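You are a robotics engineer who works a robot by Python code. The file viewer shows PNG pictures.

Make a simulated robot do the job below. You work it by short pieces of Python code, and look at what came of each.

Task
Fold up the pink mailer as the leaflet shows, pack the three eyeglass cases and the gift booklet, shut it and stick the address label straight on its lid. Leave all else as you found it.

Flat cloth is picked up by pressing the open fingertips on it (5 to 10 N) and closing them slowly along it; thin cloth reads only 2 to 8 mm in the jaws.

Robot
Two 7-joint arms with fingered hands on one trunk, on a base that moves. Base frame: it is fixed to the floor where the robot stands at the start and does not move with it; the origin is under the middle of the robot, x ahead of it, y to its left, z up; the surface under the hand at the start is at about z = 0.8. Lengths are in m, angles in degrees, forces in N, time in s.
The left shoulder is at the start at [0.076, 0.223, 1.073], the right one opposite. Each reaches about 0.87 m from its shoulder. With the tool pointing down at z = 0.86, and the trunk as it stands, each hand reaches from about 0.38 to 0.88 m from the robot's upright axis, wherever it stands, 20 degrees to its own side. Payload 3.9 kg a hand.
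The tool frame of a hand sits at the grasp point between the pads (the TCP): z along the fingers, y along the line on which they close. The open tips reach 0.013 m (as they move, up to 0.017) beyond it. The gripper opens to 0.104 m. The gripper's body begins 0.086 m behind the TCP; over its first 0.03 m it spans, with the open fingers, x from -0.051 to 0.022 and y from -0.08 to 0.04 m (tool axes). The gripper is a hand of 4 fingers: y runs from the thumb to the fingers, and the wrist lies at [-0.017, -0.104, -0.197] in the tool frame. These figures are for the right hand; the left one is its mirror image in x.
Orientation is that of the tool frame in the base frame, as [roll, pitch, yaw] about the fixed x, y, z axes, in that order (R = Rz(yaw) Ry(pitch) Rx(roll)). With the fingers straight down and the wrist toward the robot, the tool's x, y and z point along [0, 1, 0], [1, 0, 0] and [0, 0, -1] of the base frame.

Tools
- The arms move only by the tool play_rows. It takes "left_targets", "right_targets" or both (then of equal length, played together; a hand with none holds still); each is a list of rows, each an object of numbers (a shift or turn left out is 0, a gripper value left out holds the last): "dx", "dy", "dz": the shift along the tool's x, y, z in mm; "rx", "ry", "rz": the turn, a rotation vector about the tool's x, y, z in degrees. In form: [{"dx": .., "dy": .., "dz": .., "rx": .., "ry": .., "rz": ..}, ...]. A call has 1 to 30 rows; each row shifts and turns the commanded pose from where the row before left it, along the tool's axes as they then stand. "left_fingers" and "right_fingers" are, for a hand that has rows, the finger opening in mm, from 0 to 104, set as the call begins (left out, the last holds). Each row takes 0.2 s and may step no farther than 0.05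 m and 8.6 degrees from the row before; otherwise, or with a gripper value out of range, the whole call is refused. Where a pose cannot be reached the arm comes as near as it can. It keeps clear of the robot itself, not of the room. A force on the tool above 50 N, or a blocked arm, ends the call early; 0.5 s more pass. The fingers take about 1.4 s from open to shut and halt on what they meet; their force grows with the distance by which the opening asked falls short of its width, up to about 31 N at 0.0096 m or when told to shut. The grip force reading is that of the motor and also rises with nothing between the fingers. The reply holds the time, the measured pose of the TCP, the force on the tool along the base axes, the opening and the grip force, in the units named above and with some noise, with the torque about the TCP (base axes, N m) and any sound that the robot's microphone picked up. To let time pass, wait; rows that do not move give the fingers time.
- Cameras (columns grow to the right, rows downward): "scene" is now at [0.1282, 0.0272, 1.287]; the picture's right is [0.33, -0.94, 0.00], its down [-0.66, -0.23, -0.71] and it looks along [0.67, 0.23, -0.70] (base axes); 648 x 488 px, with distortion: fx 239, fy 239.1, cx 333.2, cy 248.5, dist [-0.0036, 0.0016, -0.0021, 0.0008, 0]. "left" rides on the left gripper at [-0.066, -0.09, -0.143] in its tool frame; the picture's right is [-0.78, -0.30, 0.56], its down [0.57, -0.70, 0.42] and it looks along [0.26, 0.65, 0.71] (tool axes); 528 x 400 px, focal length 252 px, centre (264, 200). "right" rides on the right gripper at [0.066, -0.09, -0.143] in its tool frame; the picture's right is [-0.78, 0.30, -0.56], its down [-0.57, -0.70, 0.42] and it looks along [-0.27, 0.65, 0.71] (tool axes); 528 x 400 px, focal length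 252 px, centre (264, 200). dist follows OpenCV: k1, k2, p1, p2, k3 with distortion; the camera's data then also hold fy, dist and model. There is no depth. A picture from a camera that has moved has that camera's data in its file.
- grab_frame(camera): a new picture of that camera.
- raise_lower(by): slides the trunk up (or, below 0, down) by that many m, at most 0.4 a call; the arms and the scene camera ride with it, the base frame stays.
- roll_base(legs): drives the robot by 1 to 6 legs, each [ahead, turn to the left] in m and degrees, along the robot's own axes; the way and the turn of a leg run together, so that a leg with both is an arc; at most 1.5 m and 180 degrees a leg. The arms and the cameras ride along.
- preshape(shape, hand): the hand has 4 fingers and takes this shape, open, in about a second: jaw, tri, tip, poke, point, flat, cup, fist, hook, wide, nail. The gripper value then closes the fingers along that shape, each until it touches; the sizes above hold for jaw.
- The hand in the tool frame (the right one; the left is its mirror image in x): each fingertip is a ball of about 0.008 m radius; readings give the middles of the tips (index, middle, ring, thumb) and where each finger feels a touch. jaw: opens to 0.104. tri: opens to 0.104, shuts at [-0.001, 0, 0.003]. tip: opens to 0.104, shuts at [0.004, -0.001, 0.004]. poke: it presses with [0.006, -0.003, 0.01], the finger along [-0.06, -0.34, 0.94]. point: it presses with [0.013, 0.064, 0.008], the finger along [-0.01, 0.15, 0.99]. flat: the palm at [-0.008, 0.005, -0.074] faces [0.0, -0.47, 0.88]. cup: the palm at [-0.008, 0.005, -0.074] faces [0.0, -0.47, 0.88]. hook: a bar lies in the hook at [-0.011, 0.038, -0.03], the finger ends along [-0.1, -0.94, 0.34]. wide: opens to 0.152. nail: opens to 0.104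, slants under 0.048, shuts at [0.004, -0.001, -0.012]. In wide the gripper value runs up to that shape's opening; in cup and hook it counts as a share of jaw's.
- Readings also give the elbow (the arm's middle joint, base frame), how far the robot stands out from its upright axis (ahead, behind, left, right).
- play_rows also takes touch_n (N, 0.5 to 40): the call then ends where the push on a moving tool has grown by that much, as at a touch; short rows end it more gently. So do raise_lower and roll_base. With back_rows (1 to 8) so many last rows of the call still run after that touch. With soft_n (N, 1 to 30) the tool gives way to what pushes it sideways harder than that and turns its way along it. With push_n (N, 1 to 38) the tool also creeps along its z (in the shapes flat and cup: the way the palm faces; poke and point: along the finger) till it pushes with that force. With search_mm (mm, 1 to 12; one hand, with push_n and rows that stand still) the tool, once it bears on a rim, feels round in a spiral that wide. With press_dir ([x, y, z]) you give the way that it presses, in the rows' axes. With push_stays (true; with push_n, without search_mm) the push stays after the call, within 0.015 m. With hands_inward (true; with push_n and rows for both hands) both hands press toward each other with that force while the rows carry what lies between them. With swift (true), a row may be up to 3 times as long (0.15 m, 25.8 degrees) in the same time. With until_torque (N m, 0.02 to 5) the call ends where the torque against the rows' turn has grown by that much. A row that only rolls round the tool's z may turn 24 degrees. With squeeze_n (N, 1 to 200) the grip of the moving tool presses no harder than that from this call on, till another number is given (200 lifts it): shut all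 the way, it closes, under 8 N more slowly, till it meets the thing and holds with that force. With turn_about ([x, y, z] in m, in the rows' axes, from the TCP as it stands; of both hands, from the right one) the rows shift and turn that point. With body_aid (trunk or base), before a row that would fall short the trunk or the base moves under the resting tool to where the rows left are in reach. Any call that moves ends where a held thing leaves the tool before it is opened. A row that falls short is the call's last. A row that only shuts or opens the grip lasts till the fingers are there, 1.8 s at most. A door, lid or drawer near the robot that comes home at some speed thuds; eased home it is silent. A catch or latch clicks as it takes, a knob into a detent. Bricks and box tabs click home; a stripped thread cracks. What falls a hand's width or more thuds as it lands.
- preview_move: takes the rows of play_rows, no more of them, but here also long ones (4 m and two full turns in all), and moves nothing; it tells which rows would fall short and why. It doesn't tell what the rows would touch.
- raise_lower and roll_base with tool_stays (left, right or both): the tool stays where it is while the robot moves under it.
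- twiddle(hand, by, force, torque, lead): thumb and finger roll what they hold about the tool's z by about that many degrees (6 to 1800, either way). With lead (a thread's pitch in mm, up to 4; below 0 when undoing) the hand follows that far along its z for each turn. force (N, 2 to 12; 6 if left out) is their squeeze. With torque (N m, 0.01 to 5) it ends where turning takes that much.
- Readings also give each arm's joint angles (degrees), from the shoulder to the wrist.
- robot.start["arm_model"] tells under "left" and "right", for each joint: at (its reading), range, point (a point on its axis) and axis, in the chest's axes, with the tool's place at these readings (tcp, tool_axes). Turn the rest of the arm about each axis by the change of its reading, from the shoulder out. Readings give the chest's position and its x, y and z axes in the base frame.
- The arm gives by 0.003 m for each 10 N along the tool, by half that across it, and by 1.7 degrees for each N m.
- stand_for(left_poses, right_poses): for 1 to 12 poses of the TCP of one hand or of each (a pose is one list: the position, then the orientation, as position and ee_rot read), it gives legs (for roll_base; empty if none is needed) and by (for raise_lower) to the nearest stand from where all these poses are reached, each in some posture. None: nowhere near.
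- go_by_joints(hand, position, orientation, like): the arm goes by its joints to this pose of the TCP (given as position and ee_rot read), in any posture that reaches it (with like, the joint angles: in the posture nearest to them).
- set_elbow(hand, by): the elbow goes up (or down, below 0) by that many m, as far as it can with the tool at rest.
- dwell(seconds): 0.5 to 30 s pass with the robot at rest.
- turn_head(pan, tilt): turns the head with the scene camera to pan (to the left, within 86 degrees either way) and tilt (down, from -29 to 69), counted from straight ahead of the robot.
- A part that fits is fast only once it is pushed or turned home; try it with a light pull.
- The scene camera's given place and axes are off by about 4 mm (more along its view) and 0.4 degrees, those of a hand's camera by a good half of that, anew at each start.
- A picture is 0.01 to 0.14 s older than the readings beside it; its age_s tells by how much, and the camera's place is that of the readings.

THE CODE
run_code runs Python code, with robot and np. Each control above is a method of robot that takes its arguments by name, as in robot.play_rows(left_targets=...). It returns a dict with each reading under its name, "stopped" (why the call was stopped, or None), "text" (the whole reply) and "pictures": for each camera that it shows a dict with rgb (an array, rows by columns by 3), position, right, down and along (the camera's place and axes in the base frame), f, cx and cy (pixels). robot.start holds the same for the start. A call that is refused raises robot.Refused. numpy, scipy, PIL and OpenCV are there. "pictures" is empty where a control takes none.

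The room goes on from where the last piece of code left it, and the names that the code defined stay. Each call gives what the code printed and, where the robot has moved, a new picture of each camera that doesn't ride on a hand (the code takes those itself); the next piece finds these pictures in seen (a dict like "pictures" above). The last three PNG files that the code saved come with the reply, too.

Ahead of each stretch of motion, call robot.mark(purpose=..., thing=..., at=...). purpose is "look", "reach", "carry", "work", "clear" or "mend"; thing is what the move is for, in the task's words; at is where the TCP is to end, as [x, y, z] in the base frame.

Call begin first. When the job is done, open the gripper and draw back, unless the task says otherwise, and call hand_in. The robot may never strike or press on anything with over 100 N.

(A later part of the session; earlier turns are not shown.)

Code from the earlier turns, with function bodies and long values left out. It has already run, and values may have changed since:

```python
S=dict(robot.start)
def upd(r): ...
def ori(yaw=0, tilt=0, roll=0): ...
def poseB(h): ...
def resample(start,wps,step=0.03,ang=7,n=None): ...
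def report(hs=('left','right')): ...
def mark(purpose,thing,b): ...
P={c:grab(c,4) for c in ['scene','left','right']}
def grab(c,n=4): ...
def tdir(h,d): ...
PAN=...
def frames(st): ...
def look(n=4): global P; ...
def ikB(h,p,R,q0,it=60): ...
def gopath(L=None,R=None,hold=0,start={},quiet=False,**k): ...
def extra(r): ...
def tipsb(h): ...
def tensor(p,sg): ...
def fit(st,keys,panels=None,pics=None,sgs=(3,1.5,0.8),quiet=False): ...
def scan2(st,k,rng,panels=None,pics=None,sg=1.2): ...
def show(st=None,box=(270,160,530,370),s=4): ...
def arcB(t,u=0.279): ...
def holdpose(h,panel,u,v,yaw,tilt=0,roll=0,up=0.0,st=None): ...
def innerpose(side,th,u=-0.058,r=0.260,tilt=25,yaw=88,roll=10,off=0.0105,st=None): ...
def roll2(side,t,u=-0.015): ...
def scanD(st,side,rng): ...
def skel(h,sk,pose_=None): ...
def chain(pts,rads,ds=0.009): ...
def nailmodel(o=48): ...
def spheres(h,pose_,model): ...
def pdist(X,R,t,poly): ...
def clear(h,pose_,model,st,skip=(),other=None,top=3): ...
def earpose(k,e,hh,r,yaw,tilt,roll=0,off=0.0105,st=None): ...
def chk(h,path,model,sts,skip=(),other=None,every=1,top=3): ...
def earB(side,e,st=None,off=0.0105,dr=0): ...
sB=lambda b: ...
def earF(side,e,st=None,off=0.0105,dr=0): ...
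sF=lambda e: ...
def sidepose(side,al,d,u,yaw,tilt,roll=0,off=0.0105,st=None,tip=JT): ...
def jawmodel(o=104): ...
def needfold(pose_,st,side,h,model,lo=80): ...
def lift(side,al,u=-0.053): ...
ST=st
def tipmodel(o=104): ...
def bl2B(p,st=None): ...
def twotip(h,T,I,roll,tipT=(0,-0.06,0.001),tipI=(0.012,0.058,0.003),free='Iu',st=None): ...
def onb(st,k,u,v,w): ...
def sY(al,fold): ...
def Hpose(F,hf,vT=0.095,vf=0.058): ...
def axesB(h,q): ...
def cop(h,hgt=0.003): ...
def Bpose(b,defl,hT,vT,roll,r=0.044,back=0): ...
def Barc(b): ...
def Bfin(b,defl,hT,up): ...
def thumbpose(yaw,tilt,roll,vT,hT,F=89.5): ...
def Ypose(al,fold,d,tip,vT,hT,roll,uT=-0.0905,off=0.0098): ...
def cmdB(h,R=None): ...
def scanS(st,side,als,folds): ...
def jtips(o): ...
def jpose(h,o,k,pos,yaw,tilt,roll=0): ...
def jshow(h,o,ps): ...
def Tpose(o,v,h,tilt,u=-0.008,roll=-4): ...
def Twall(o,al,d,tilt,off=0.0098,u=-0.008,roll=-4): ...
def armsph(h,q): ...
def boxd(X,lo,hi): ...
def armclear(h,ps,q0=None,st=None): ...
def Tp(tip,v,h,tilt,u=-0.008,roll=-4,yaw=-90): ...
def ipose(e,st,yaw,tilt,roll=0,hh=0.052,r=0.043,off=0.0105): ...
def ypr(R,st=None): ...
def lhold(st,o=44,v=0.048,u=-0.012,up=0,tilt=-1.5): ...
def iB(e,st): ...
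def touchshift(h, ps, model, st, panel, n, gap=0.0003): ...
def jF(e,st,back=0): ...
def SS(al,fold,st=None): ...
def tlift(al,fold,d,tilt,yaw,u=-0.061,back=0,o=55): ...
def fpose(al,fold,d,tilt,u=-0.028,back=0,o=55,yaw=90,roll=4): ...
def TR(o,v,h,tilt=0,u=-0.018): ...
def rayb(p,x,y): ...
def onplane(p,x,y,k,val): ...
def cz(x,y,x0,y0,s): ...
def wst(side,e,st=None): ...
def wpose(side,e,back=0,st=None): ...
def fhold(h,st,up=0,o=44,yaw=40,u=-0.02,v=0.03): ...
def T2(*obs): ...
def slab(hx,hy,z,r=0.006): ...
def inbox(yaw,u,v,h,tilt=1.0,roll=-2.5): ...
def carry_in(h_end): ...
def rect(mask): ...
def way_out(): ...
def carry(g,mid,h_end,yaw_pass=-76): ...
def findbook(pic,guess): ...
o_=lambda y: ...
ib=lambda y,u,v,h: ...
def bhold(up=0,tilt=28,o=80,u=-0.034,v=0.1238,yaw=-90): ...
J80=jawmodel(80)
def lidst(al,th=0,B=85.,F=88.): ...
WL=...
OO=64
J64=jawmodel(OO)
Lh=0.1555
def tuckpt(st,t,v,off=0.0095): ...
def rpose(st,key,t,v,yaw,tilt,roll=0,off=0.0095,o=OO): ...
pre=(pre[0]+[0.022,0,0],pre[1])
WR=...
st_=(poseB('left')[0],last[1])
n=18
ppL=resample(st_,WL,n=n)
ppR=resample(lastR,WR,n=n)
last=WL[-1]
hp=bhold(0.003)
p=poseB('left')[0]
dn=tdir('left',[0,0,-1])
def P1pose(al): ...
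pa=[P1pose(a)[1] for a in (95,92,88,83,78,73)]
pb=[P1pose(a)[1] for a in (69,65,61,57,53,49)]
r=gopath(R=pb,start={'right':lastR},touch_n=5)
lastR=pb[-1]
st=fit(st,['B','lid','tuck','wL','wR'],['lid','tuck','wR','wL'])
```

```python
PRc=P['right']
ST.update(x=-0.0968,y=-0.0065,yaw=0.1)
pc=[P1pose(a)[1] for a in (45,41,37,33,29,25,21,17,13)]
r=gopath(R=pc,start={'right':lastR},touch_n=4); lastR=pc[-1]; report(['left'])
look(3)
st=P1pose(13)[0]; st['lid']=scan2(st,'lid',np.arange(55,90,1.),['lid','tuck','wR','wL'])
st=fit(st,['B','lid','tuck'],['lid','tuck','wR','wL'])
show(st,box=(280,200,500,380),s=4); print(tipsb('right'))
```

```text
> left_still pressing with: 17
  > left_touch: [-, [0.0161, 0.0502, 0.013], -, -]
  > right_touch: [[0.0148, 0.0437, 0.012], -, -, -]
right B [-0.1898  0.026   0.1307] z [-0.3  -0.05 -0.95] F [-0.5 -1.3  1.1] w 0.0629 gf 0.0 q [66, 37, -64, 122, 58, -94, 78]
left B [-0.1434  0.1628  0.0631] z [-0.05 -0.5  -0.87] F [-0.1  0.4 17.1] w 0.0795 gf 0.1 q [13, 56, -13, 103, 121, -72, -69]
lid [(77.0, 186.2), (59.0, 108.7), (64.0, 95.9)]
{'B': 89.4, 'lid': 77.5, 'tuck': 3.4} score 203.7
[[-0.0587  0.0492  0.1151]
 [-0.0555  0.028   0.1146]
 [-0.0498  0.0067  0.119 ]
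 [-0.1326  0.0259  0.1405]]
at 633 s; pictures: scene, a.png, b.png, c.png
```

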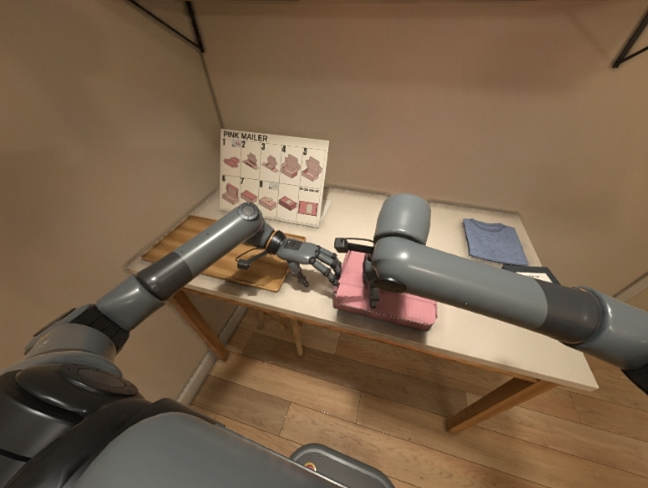

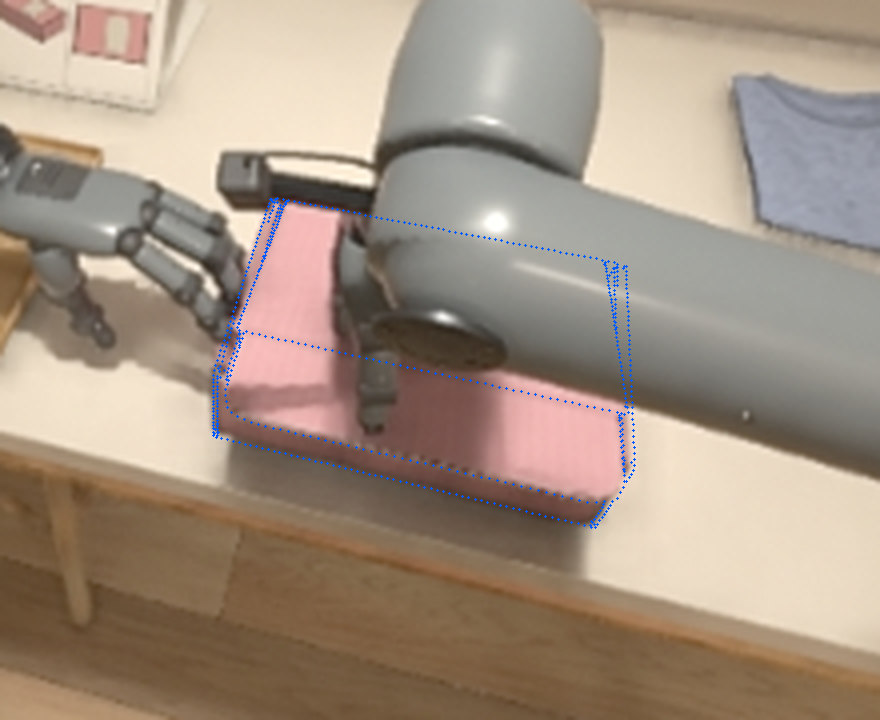

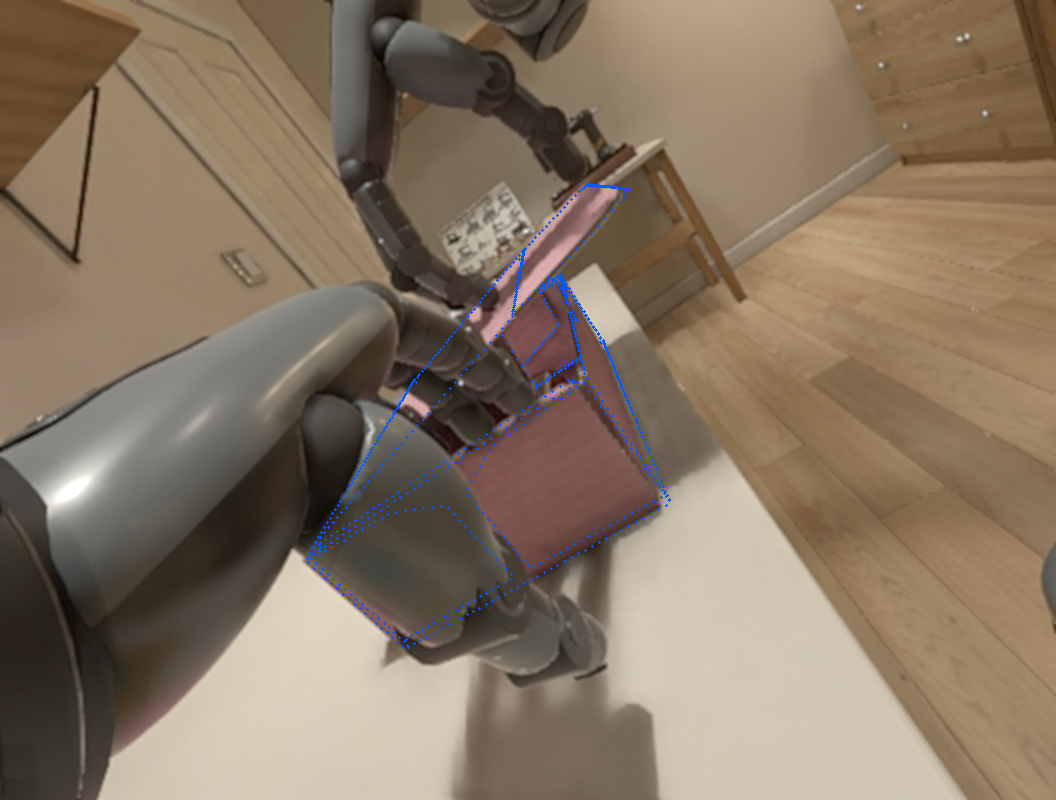

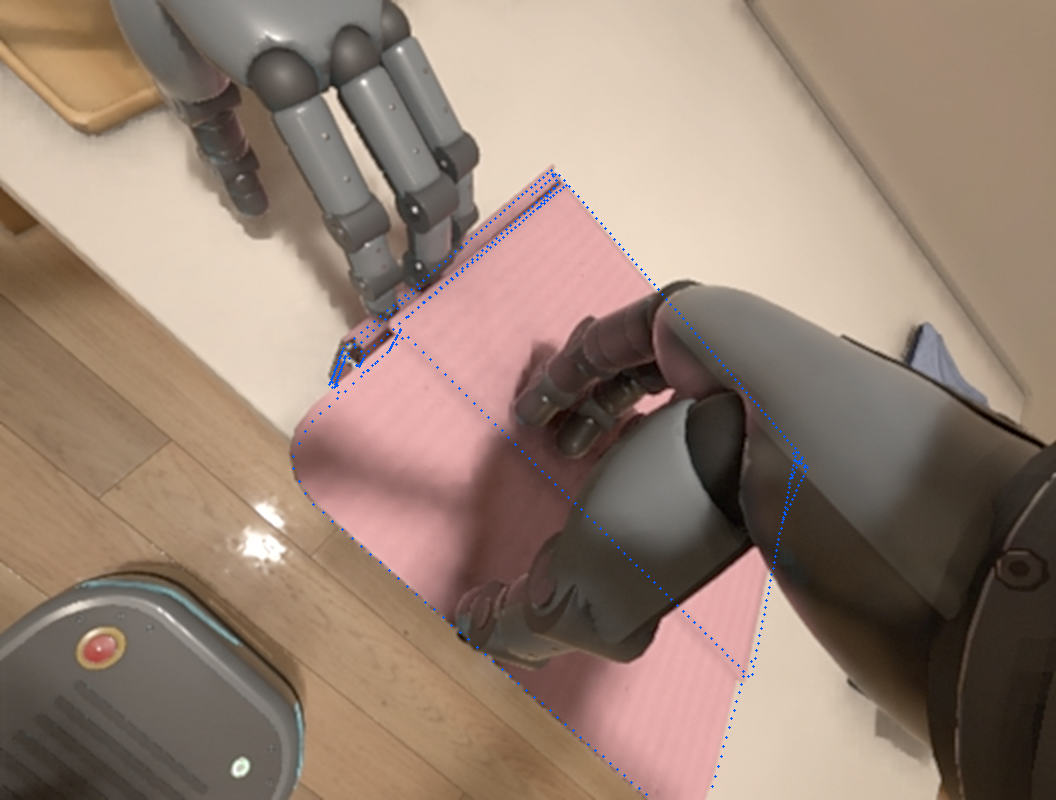

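```python
from scipy.optimize import brentq
def rest_al(thw,B,F):
    uH=0.08+0.0735*np.cos(np.radians(B)); Q=np.array([-0.0815-0.0735*np.cos(np.radians(F)),0.075])
    def f(a):
        C=np.array([uH-Lh*np.cos(np.radians(a)),0.075+Lh*np.sin(np.radians(a))]); n=np.array([np.sin(np.radians(thw)),-np.cos(np.radians(thw))])
        return (Q-C)@n-0.0015
    return brentq(f,-3,30)
def fingergap(ps,st):
    X,r_,nm=spheres('right',ps,{k:J64[k] for k in ('itip','mtip','rtip')}); return (pdist(X,*frames(st)['lid'],PAN['lid'][3])-r_-0.0015).min()
VT=0.05
def P2pose(al,th,B,t,gap,off=0.0098,F=89.,yaw=8):
    st=lidst(al,th,B,F); T=frames(st)['lid']
    def g(tl):
        ps=rpose(st,'T',t,VT,yaw,tl,0,off); X=spheres('right',ps,{k:J64[k] for k in ('itip','mtip')})[0]
        return (-((X-T[1])@T[0])[:,2]).min()-0.0102-gap
    tl=brentq(g,-25,60); return st,rpose(st,'T',t,VT,yaw,tl,0,off),tl
SEQ=[]
for thw,B,t,gap,off in ((0,89.5,0.047,0.001,0.0105),(10,89.5,0.047,0.004,0.0105),(20,89,0.047,0.006,0.010),(30,89,0.0465,0.007,0.0095),(40,88.5,0.046,0.008,0.009),(50,88,0.0455,0.008,0.009),(58,87.5,0.045,0.008,0.009),(65,87,0.0445,0.008,0.009)):
    al=rest_al(thw,B,89.5); SEQ.append((al,thw+al,B,t,gap,off))
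SEQ+=[(19,87,86,0.044,0.008,0.009),(24,94,85,0.0435,0.007,0.009),(28,100,84,0.043,0.006,0.009),(28,103,84,0.043,0.005,0.009)]
INS=[(26,102.5,84,0.043,0.004,0.009),(23.5,101.5,84,0.043,0.003,0.009),(21,100,84,0.043,0.001,0.009)]
q=np.array(S['right_joint angles']); OTHL=spheres('left',poseB('left'),J80)[:2]
for a in SEQ+INS:
    st,ps,tl=P2pose(*a); q,ep,er,_=ikB('right',*ps,q)
    print(np.round(a[:2],1),'tilt',round(tl,1),'thumb',np.round(onb(st,'tuck',0.309+a[3],VT,-0.009),4),'tip',np.round(onb(st,'tuck',0.377,0,-0.0015)[[0,2]],4),'q4',int(q[3]),'q6',int(q[5]),round(ep,3),clear('right',ps,J64,st,skip=[('ttip','tuck')],other=OTHL,top=3))
```

```text
[0.6 0.6] tilt 1.7 thumb [-0.1219  0.05    0.0855] tip [-0.1429  0.078 ] q4 125 q6 -85 0.0 [('itip-lid', 2), ('mtip-lid', 2), ('rtip-lid', 6)]
[ 1. 11.] tilt 9.8 thumb [-0.1227  0.05    0.0785] tip [-0.1421  0.0675] q4 126 q6 -88 0.0 [('itip-lid', 5), ('mtip-lid', 5), ('rtip-lid', 9)]
[ 1.7 21.7] tilt 17.7 thumb [-0.1214  0.05    0.0719] tip [-0.1386  0.0576] q4 125 q6 -89 0.0 [('itip-lid', 7), ('mtip-lid', 7), ('thumb-tuck', 11)]
[ 2.4 32.4] tilt 24.6 thumb [-0.1189  0.05    0.0659] tip [-0.1337  0.0487] q4 122 q6 -85 0.0 [('itip-lid', 8), ('mtip-lid', 8), ('thumb-tuck', 10)]
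[ 3.5 43.5] tilt 31.3 thumb [-0.1143  0.05    0.0617] tip [-0.1263  0.0418] q4 119 q6 -75 0.0 [('itip-lid', 9), ('mtip-lid', 9), ('thumb-tuck', 9)]
[ 5.2 55.2] tilt 36.0 thumb [-0.1084  0.05    0.06  ] tip [-0.1172  0.0379] q4 116 q6 -66 0.0 [('itip-lid', 9), ('mtip-lid', 9), ('thumb-tuck', 9)]
[ 7.7 65.7] tilt 38.5 thumb [-0.1024  0.05    0.0624] tip [-0.1082  0.0389] q4 115 q6 -62 0.0 [('itip-lid', 9), ('mtip-lid', 9), ('thumb-tuck', 9)]
[12.7 77.7] tilt 38.2 thumb [-0.0948  0.05    0.0726] tip [-0.0979  0.0481] q4 115 q6 -62 0.0 [('ttip-F', 5), ('itip-lid', 9), ('thumb-tuck', 9)]
[19 87] tilt 34.4 thumb [-0.0867  0.05    0.088 ] tip [-0.0888  0.063 ] q4 116 q6 -67 0.0 [('ttip-F', 4), ('thumb-tuck', 8), ('itip-lid', 9)]
[24 94] tilt 29.1 thumb [-0.079   0.05    0.1002] tip [-0.0803  0.0746] q4 117 q6 -73 0.0 [('thumb-tuck', 8), ('itip-lid', 8), ('mtip-lid', 9)]
[ 28 100] tilt 24.0 thumb [-0.0715  0.05    0.1095] tip [-0.0721  0.0834] q4 116 q6 -80 0.0 [('itip-lid', 7), ('thumb-tuck', 7), ('mtip-lid', 8)]
[ 28 103] tilt 22.8 thumb [-0.0694  0.05    0.1084] tip [-0.0687  0.0823] q4 116 q6 -81 0.0 [('itip-lid', 6), ('thumb-tuck', 6), ('mtip-lid', 7)]
[ 26.  102.5] tilt 23.7 thumb [-0.0709  0.05    0.1031] tip [-0.0694  0.077 ] q4 116 q6 -80 0.0 [('itip-lid', 5), ('mtip-lid', 6), ('thumb-tuck', 6)]
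[ 23.5 101.5] tilt 25.0 thumb [-0.0727  0.05    0.0964] tip [-0.0705  0.0704] q4 116 q6 -77 0.0 [('itip-lid', 4), ('mtip-lid', 5), ('thumb-tuck', 6)]
[ 21 100] tilt 25.3 thumb [-0.0745  0.05    0.0898] tip [-0.0719  0.0639] q4 115 q6 -76 0.0 [('itip-lid', 2), ('mtip-lid', 3), ('ttip-F', 6)]
at 633 s; pictures: none, as the robot has not moved
```

```python
mark('work','pink mailer tuck flap',P2pose(*SEQ[5])[1][0])
s9=lidst(9,2,89.5); s5=lidst(5,1.5,89.5)
pd=[rpose(s9,'I',-0.022,0.058,8.5,-11,0,0.0105),rpose(s5,'I',-0.028,0.064,8,-4.5,0,0.0105)]+[P2pose(*a)[1] for a in SEQ[:6]]
pth=resample(lastR,pd,0.008,4)
print(len(pth))
r=gopath(R=pth,start={'right':lastR},touch_n=15)
lastR=pd[-1] if not r['stopped'] else cmdB('right')
report(['left']); print(tipsb('right'))
look(3)
st=P2pose(*SEQ[5])[0]; st['tuck']=scan2(st,'tuck',np.arange(5,80,1.5))
st=fit(st,['B','lid','tuck'],['lid','tuck']); st=fit(st,['x','y','yaw'],['lid','sL','sR','bR','bL'])
show(st,box=(280,200,500,380),s=4)
```

```text
15
  > left_still pressing with: 17
  > left_touch: [-, [0.0159, 0.0491, 0.0129], -, -]
  > right_touch: [-, -, -, [-0.0057, -0.0467, 0.0111]]
right B [-0.1786  0.0441  0.0856] z [ 0.57  0.09 -0.81] F [-6.3 -2.1  3.7] w 0.0635 gf 0.1 q [59, 36, -99, 123, -21, -90, 106]
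left B [-0.1436  0.1627  0.063 ] z [-0.04 -0.5  -0.87] F [ 1.3  0.4 16.2] w 0.0797 gf 0.0 q [13, 56, -13, 103, 121, -71, -69]
[[-0.0494  0.0652  0.1049]
 [-0.0453  0.0446  0.1053]
 [-0.0452  0.0223  0.1087]
 [-0.1151  0.0471  0.0592]]
tuck [(50.0, 54.3), (33.5, 51.7), (26.0, 48.5)]
{'B': 90.0, 'lid': 86.9, 'tuck': 49.1} score 225.3
{'x': -0.0958, 'y': -0.0064, 'yaw': 0.7} score 327.3
at 637 s; pictures: scene, a.png, b.png, c.png
```

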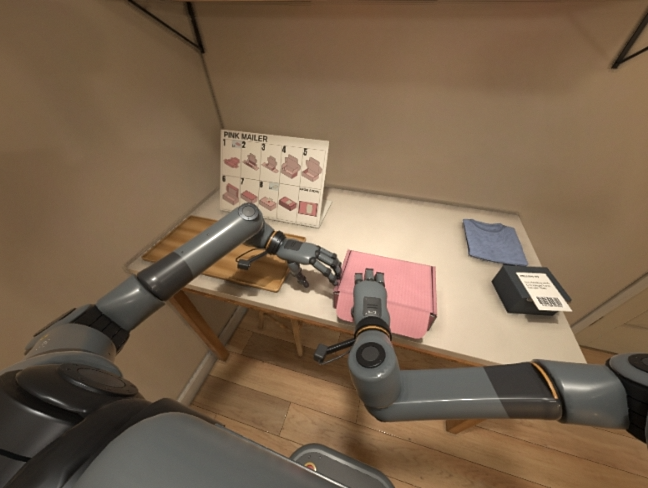

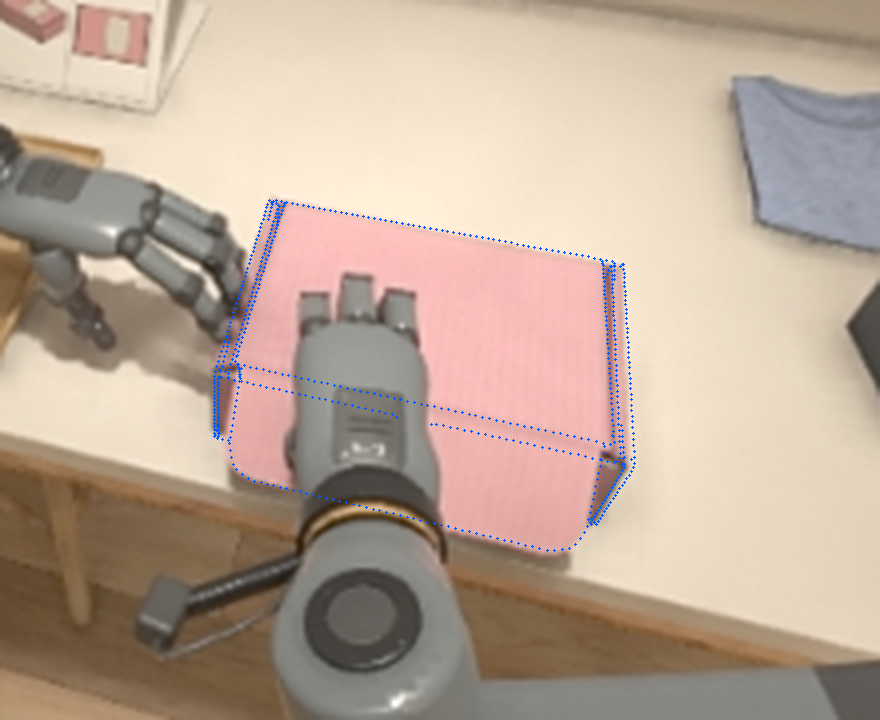

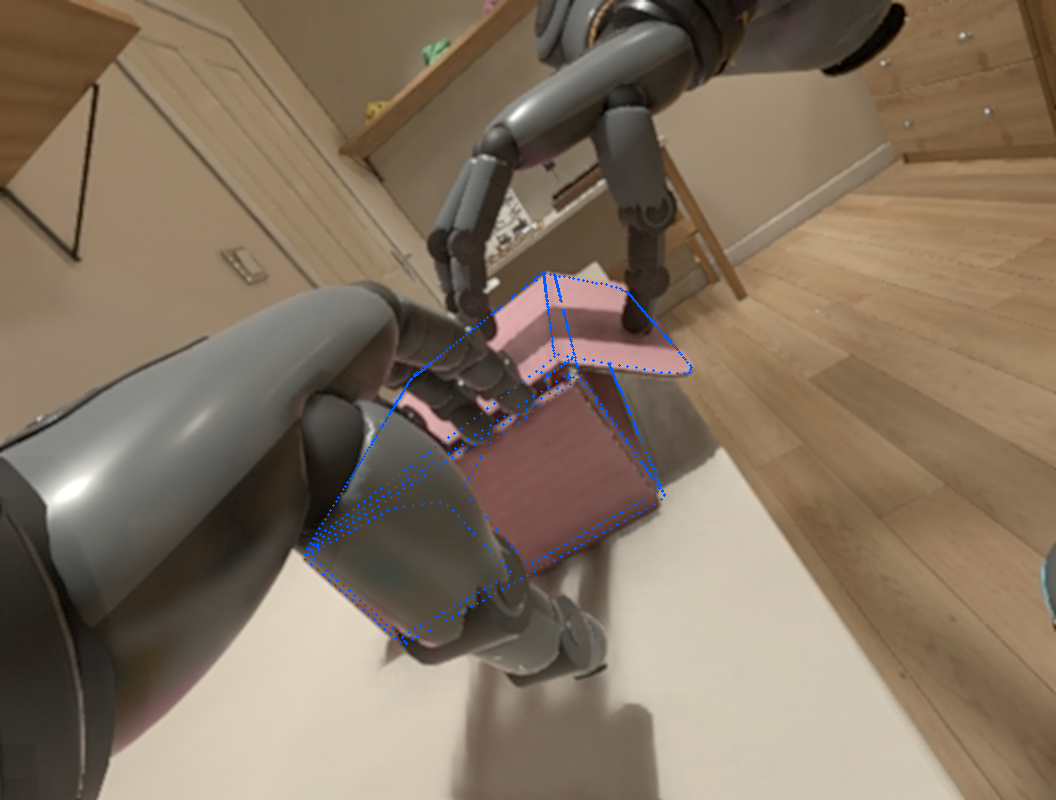

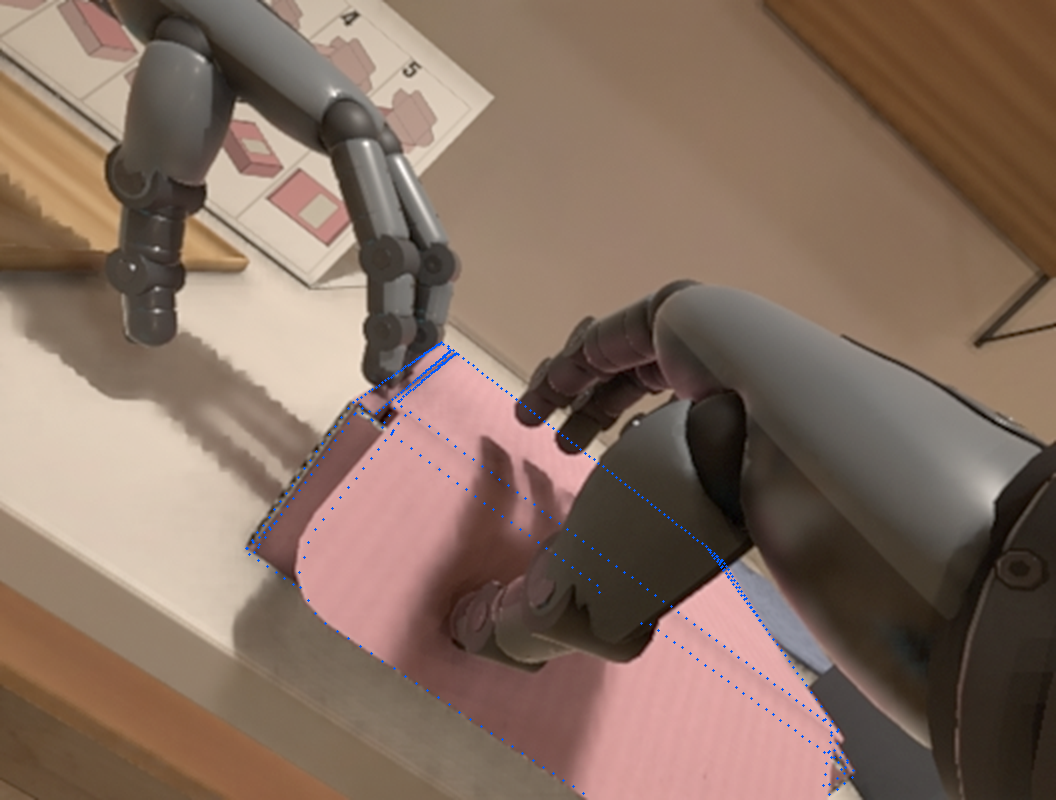

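```python
ST.update(x=-0.096,y=-0.0064,yaw=0.5)
SQ2=[(7.5,65,88.5,0.046,0.008,0.0075),(13,78,88,0.0455,0.008,0.007),(19.5,88,87,0.045,0.008,0.007)]
pd=[P2pose(*a)[1] for a in SQ2]
pth=resample(lastR,pd,0.007,4); print(len(pth))
mark('work','pink mailer tuck flap',P2pose(*SEQ[-1])[1][0])
r=gopath(R=pth,start={'right':lastR},touch_n=9)
lastR=pd[-1] if not r['stopped'] else cmdB('right')
report(['left']); print(tipsb('right'))
look(3)
st=P2pose(*SQ2[-1])[0]; st['lid']=scan2(st,'lid',np.arange(62,92,1.),['lid']); st['tuck']=scan2(st,'tuck',np.arange(45,110,1.5))
st=fit(st,['B','lid','tuck'],['lid','tuck']); st=fit(st,['x','y','yaw'],['lid','sL','sR','bR','bL'])
show(st,box=(280,200,500,380),s=4)
```

```text
6
  > left_still pressing with: 17
  > left_touch: [-, [0.0156, 0.0475, 0.012], -, -]
  > right_touch: [-, -, -, [0.0042, -0.0412, 0.0134]]
right B [-0.152   0.0453  0.1115] z [ 0.57  0.09 -0.81] F [-0.2  0.1  0.3] w 0.0599 gf 0.0 q [62, 38, -95, 123, -17, -87, 104]
left B [-0.143   0.1628  0.0629] z [-0.04 -0.5  -0.87] F [ 0.2  0.4 16.8] w 0.0789 gf 0.1 q [13, 56, -13, 103, 121, -71, -68]
[[-0.0232  0.0666  0.1308]
 [-0.0192  0.046   0.1312]
 [-0.0192  0.0237  0.1346]
 [-0.0832  0.048   0.0877]]
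lid [(90.0, 117.4), (75.0, 84.0), (81.0, 74.0)]
tuck [(54.0, 44.7), (87.0, 16.3), (73.5, 12.1)]
{'B': 86.4, 'lid': 90.7, 'tuck': 54.0} score 174.5
{'x': -0.0933, 'y': -0.0028, 'yaw': 2.0} score 338.9
at 639 s; pictures: scene, a.png, b.png, c.png
```

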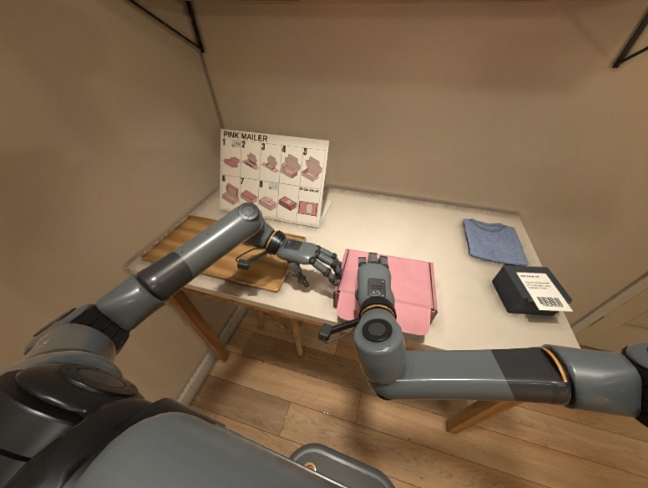

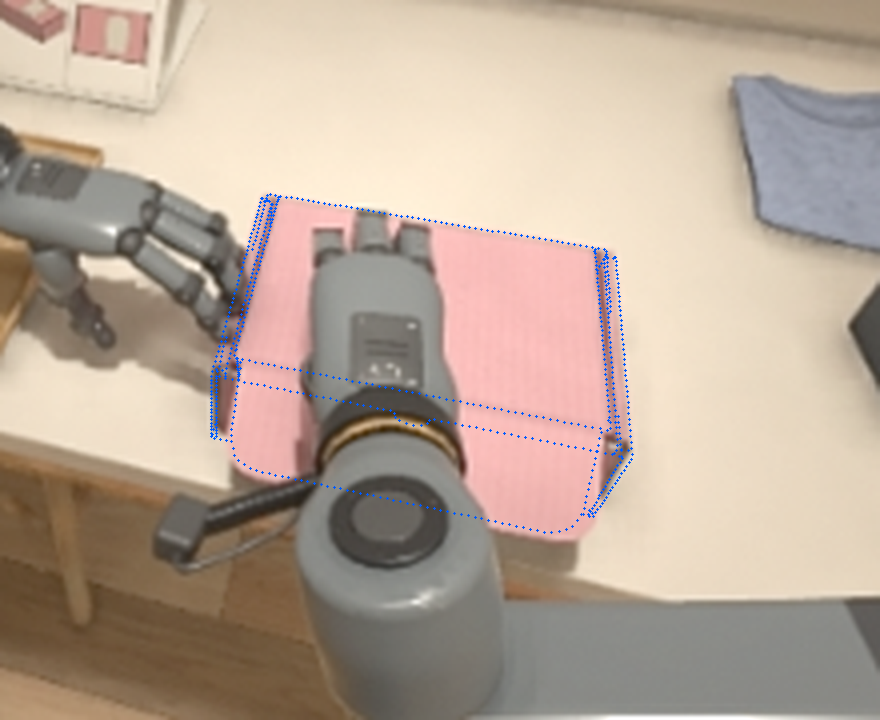

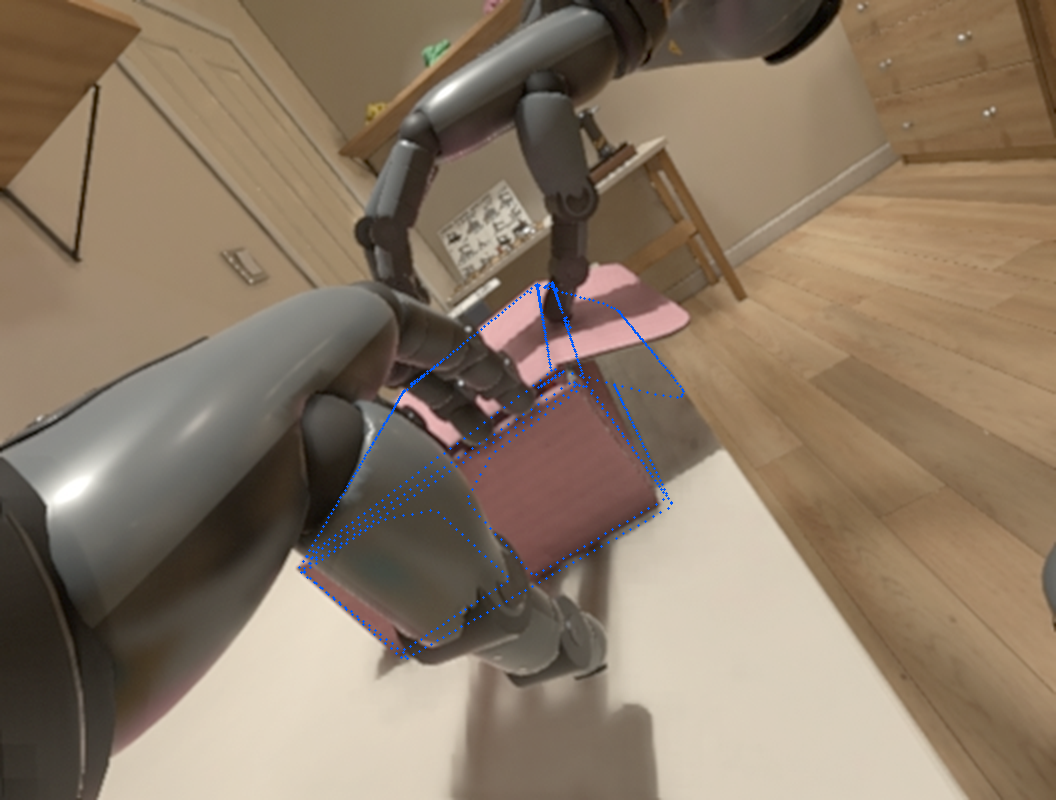

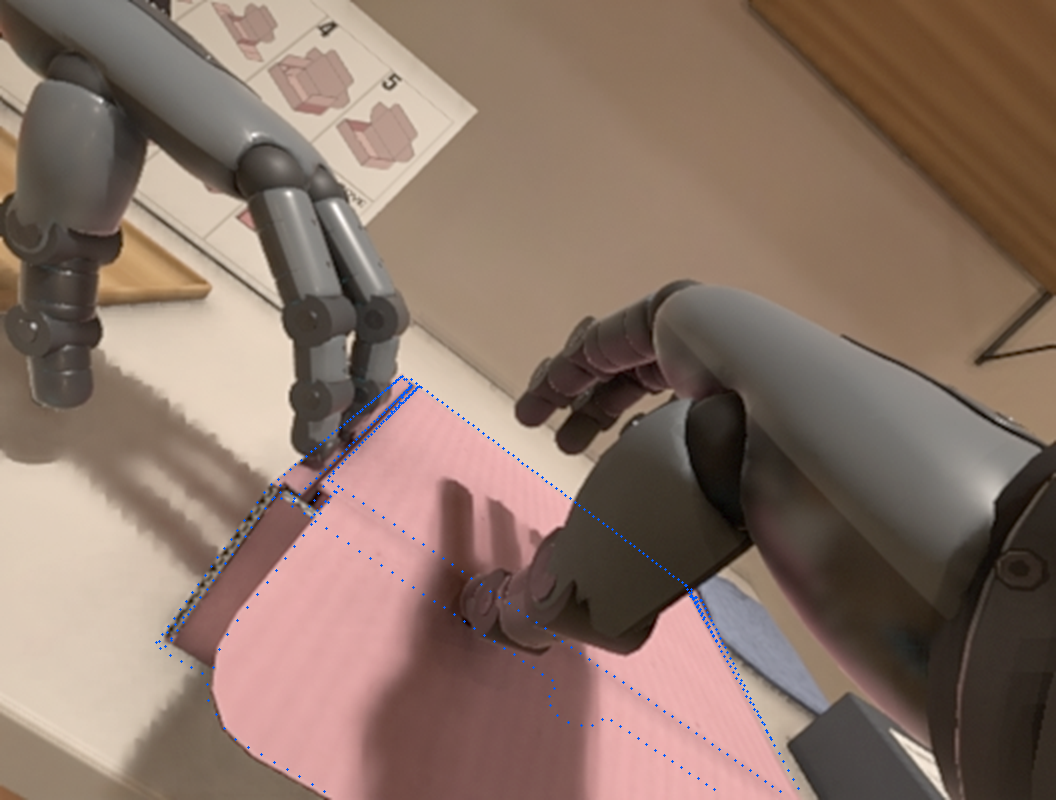

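```python
look(4)
st={**lidst(4,28,88.5,89.5),'x':-0.094,'y':-0.0045,'yaw':1.8}
st['tuck']=scan2(st,'tuck',np.arange(5,60,1.5),pics=[P['left']])
st=fit(st,['x','y','yaw'],['F','sL','sR','bR','bL','lid'])
st=fit(st,['B','lid','tuck'],['lid','tuck']); st=fit(st,['x','y','yaw','F'],['F','sL','sR','bR','bL','lid','tuck'])
show(st,box=(280,200,500,380),s=4); stc=dict(st)
print(S['right_fingertips'])
```

```text
tuck [(29.0, 33.1), (57.5, 9.9), (11.0, 8.4)]
{'x': -0.0934, 'y': -0.003, 'yaw': 1.8} score 356.9
{'B': 87.6, 'lid': 89.3, 'tuck': 24.1} score 233.8
{'x': -0.093, 'y': -0.0027, 'yaw': 2.1, 'F': 90.1} score 466.5
[[0.0097, 0.0389, 0.0041], [-0.0113, 0.04, 0.0043], [-0.0333, 0.0395, -0.0004], [-0.0003, -0.0366, 0.0031]]
at 639 s; pictures: a.png, b.png, c.png
```

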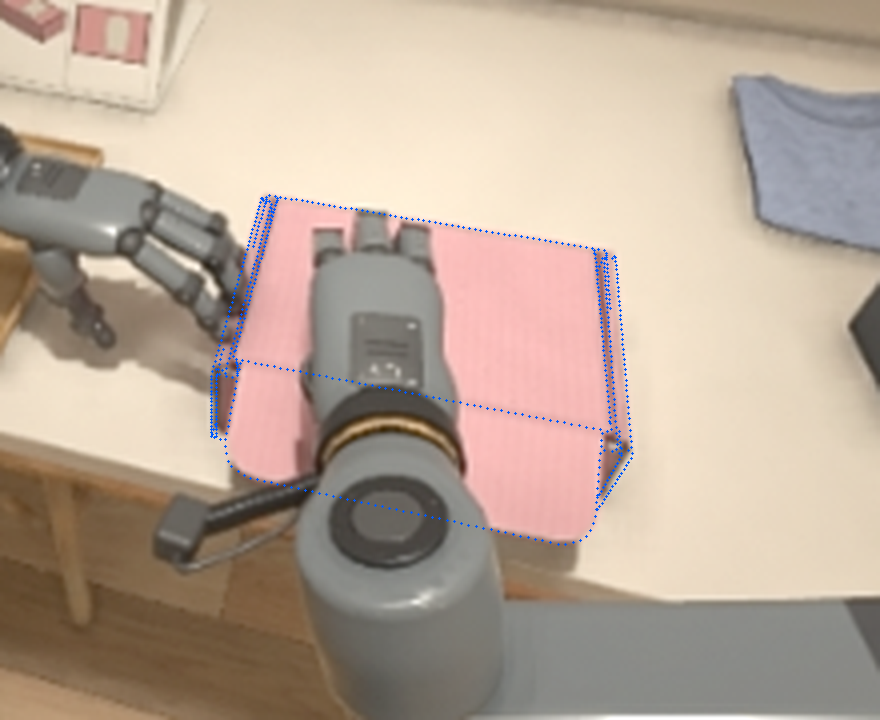

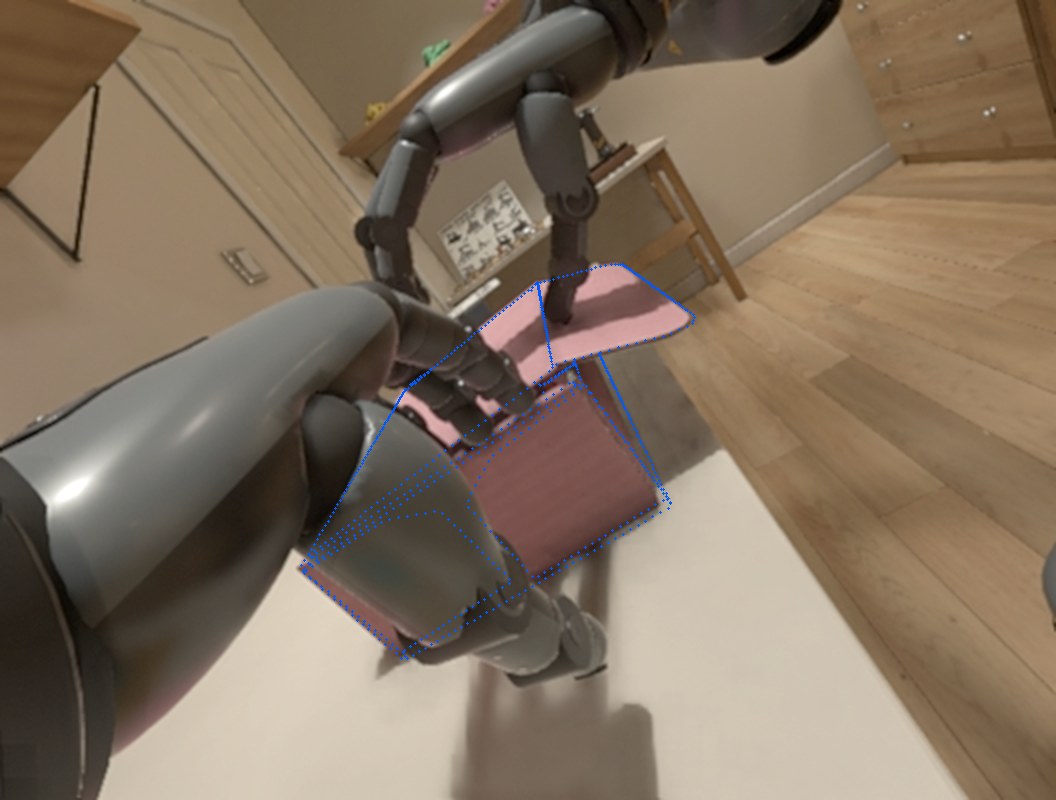

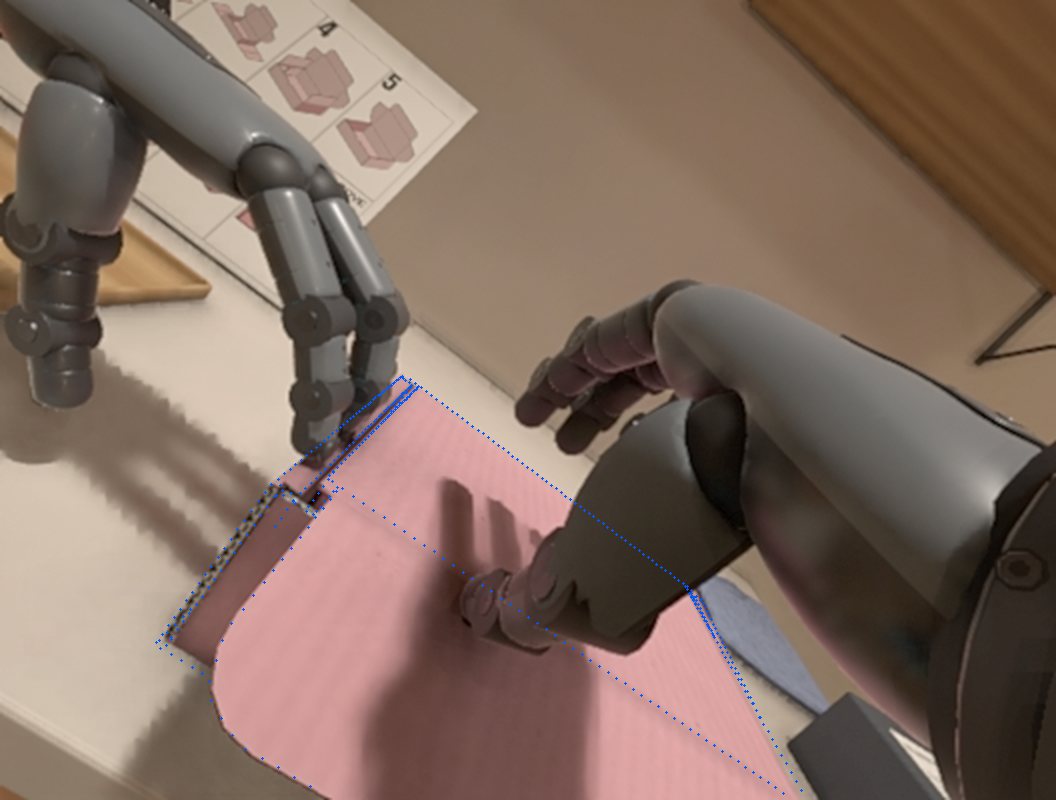

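```python
ST.update(x=-0.0932,y=-0.003,yaw=2.0)
def TH(u,h,tilt,o,yaw=6,v=VT):
    R=ori(ST['yaw']+yaw,tilt,0); tp_=np.array([0,-(0.009+0.0495*o/104),0.003]); return bl2B((u,v,h))-R@tp_,R
J90=jawmodel(90)
for thw in (21,30,40,46,52,57,62,66,69):
    al=rest_al(thw,88,90); s_=lidst(al,thw+al,88,90); print(thw,round(al,1),np.round(onb(s_,'tuck',0.309+0.05-thw*0.0001+0.002,VT,-0.009)[[0,2]],4))
s0=lidst(3.1,24,87.6,90)
wp=[TH(-0.098,0.0835,28,90),TH(-0.110,0.078,19,90),TH(-0.1235,0.0725,13,90),TH(-0.1225,0.065,17,90),TH(-0.117,0.0595,20,90),TH(-0.110,0.0565,22,90),TH(-0.104,0.0565,23,90),TH(-0.099,0.058,23.5,90)]
sts=[s0,s0,s0]+[lidst(rest_al(t_,88,90),t_+rest_al(t_,88,90),88,90) for t_ in (30,40,48,54,59)]
q=np.array(S['right_joint angles'])
for ps,s_ in zip(wp,sts):
    q,ep,er,_=ikB('right',*ps,q); print(np.round(q).astype(int),round(ep,3),clear('right',ps,J90,s_,other=OTHL,top=4))
print(tipsb('right')[3])
```

```text
21 1.8 [-0.1227  0.0704]
30 2.5 [-0.1197  0.065 ]
40 3.5 [-0.1152  0.0604]
46 4.2 [-0.1119  0.0586]
52 5.3 [-0.1082  0.0579]
57 6.4 [-0.1047  0.0585]
62 8.3 [-0.1008  0.0611]
66 10.8 [-0.0969  0.0662]
Traceback (most recent call last):
  File "code234", line 6, in <module>
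    al=rest_al(thw,88,90); s_=lidst(al,thw+al,88,90); print(thw,round(al,1),np.round(onb(s_,'tuck',0.309+0.05-thw*0.0001+0.002,VT,-0.009)[[0,2]],4))
  File "code230", line 7, in rest_al
    return brentq(f,-3,30)
ValueError: f(a) and f(b) must have different signs
at 639 s; pictures: none, as the robot has not moved
```

```python
s0=lidst(3.1,24,87.6,90)
wp=[TH(-0.098,0.0825,28,90),TH(-0.110,0.0775,19,90),TH(-0.1235,0.072,14,90),TH(-0.122,0.0645,17.5,90),TH(-0.1165,0.059,21,90),TH(-0.110,0.056,23,90),TH(-0.104,0.056,24,90),TH(-0.099,0.058,24,90)]
sts=[s0,s0,s0]+[lidst(rest_al(t_,88,90),t_+rest_al(t_,88,90),88,90) for t_ in (30,40,48,54,59)]
q=np.array(S['right_joint angles']); ok=True
for ps,s_ in zip(wp,sts):
    q,ep,er,_=ikB('right',*ps,q); c_=clear('right',ps,J90,s_,skip=[('ttip','tuck')],other=OTHL,top=3); print(np.round(q).astype(int),round(ep,3),c_); ok&=(ep<0.002 and c_[0][1]>=0)
print(tipsb('right')[3],ok)
if ok:
    mark('mend','pink mailer tuck flap',wp[-1][0])
    r=gopath(R=resample(lastR,wp[:3],0.012,5),start={'right':lastR},right_fingers=90); lastR=wp[2]
    print(tipsb('right')[3])
    mark('work','pink mailer tuck flap',wp[-1][0])
    r=gopath(R=resample(lastR,wp[3:],0.006,4),start={'right':lastR},touch_n=16)
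    lastR=wp[-1] if not r['stopped'] else cmdB('right')
    report(['left']); print(tipsb('right'),S['right_fingertips'][3])
    look(3)
    st=sts[-1]; st['tuck']=scan2(st,'tuck',np.arange(25,90,1.5),pics=[P['left']])
    st=fit(st,['B','lid','tuck'],['lid','tuck']); st=fit(st,['x','y','yaw'],['lid','sL','sR','bR','bL','tuck'])
    show(st,box=(280,200,500,380),s=4)
```

```text
[ 45  31 -78 122 -15 -85  85] 0.0 [('thumb-tuck', 10), ('ttip-F', 12), ('ttip-lid', 18)]
[ 37  25 -69 121 -10 -87  73] 0.0 [('thumb-tuck', 10), ('itip-lid', 21), ('mtip-lid', 21)]
[ 32  21 -65 121  -9 -90  66] 0.0 [('itip-lid', 6), ('mtip-lid', 6), ('thumb-tuck', 9)]
[ 24  17 -63 119 -18 -86  61] 0.0 [('itip-lid', 6), ('mtip-lid', 6), ('rtip-lid', 10)]
[ 18  14 -61 117 -26 -80  57] 0.0 [('itip-lid', 5), ('mtip-lid', 5), ('rtip-lid', 9)]
[ 15  12 -60 116 -30 -76  55] 0.0 [('itip-lid', 4), ('mtip-lid', 4), ('rtip-lid', 8)]
[ 14  11 -59 115 -31 -75  54] 0.0 [('itip-lid', 4), ('mtip-lid', 4), ('thumb-tuck', 6)]
[ 15  11 -58 115 -30 -75  54] 0.0 [('itip-lid', 4), ('mtip-lid', 4), ('thumb-tuck', 5)]
[-0.0848  0.0469  0.0877] True
  > left_still pressing with: 17
  > left_touch: [-, [0.016, 0.0489, 0.0128], -, -]
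  > right_touch: [-, -, -, [0.0005, -0.0535, 0.01]]
right B [-0.1697  0.0471  0.0873] z [ 0.24  0.04 -0.97] F [-1.7 -0.2  0.6] w 0.0889 gf 0.1 q [62, 37, -86, 126, 10, -86, 96]
[-0.1269  0.046   0.0715]
  > left_still pressing with: 17
  > left_touch: [-, [0.0167, 0.0488, 0.0122], -, -]
  > right_touch: [-, -, -, [-0.0014, -0.0561, 0.0075]]
right B [-0.1521  0.049   0.0817] z [ 0.39  0.06 -0.92] F [-7.9 -0.5  1.6] w 0.0944 gf 0.1 q [61, 36, -92, 122, -3, -84, 100]
left B [-0.1432  0.163   0.0628] z [-0.05 -0.5  -0.87] F [ 1.5  1.6 17.3] w 0.0793 gf 0.0 q [13, 56, -13, 103, 121, -71, -69]
[[-0.0084  0.0709  0.0992]
 [-0.0057  0.0484  0.0994]
 [-0.0048  0.0254  0.1022]
 [-0.1087  0.0482  0.0569]] [-0.0002, -0.0576, 0.002]
tuck [(53.5, 23.2), (59.5, 19.4), (77.5, 13.7)]
{'B': 85.2, 'lid': 91.2, 'tuck': 47.3} score 186.1
{'x': -0.0903, 'y': -0.0017, 'yaw': 3.8} score 376.2
at 643 s; pictures: scene, a.png, b.png, c.png
```

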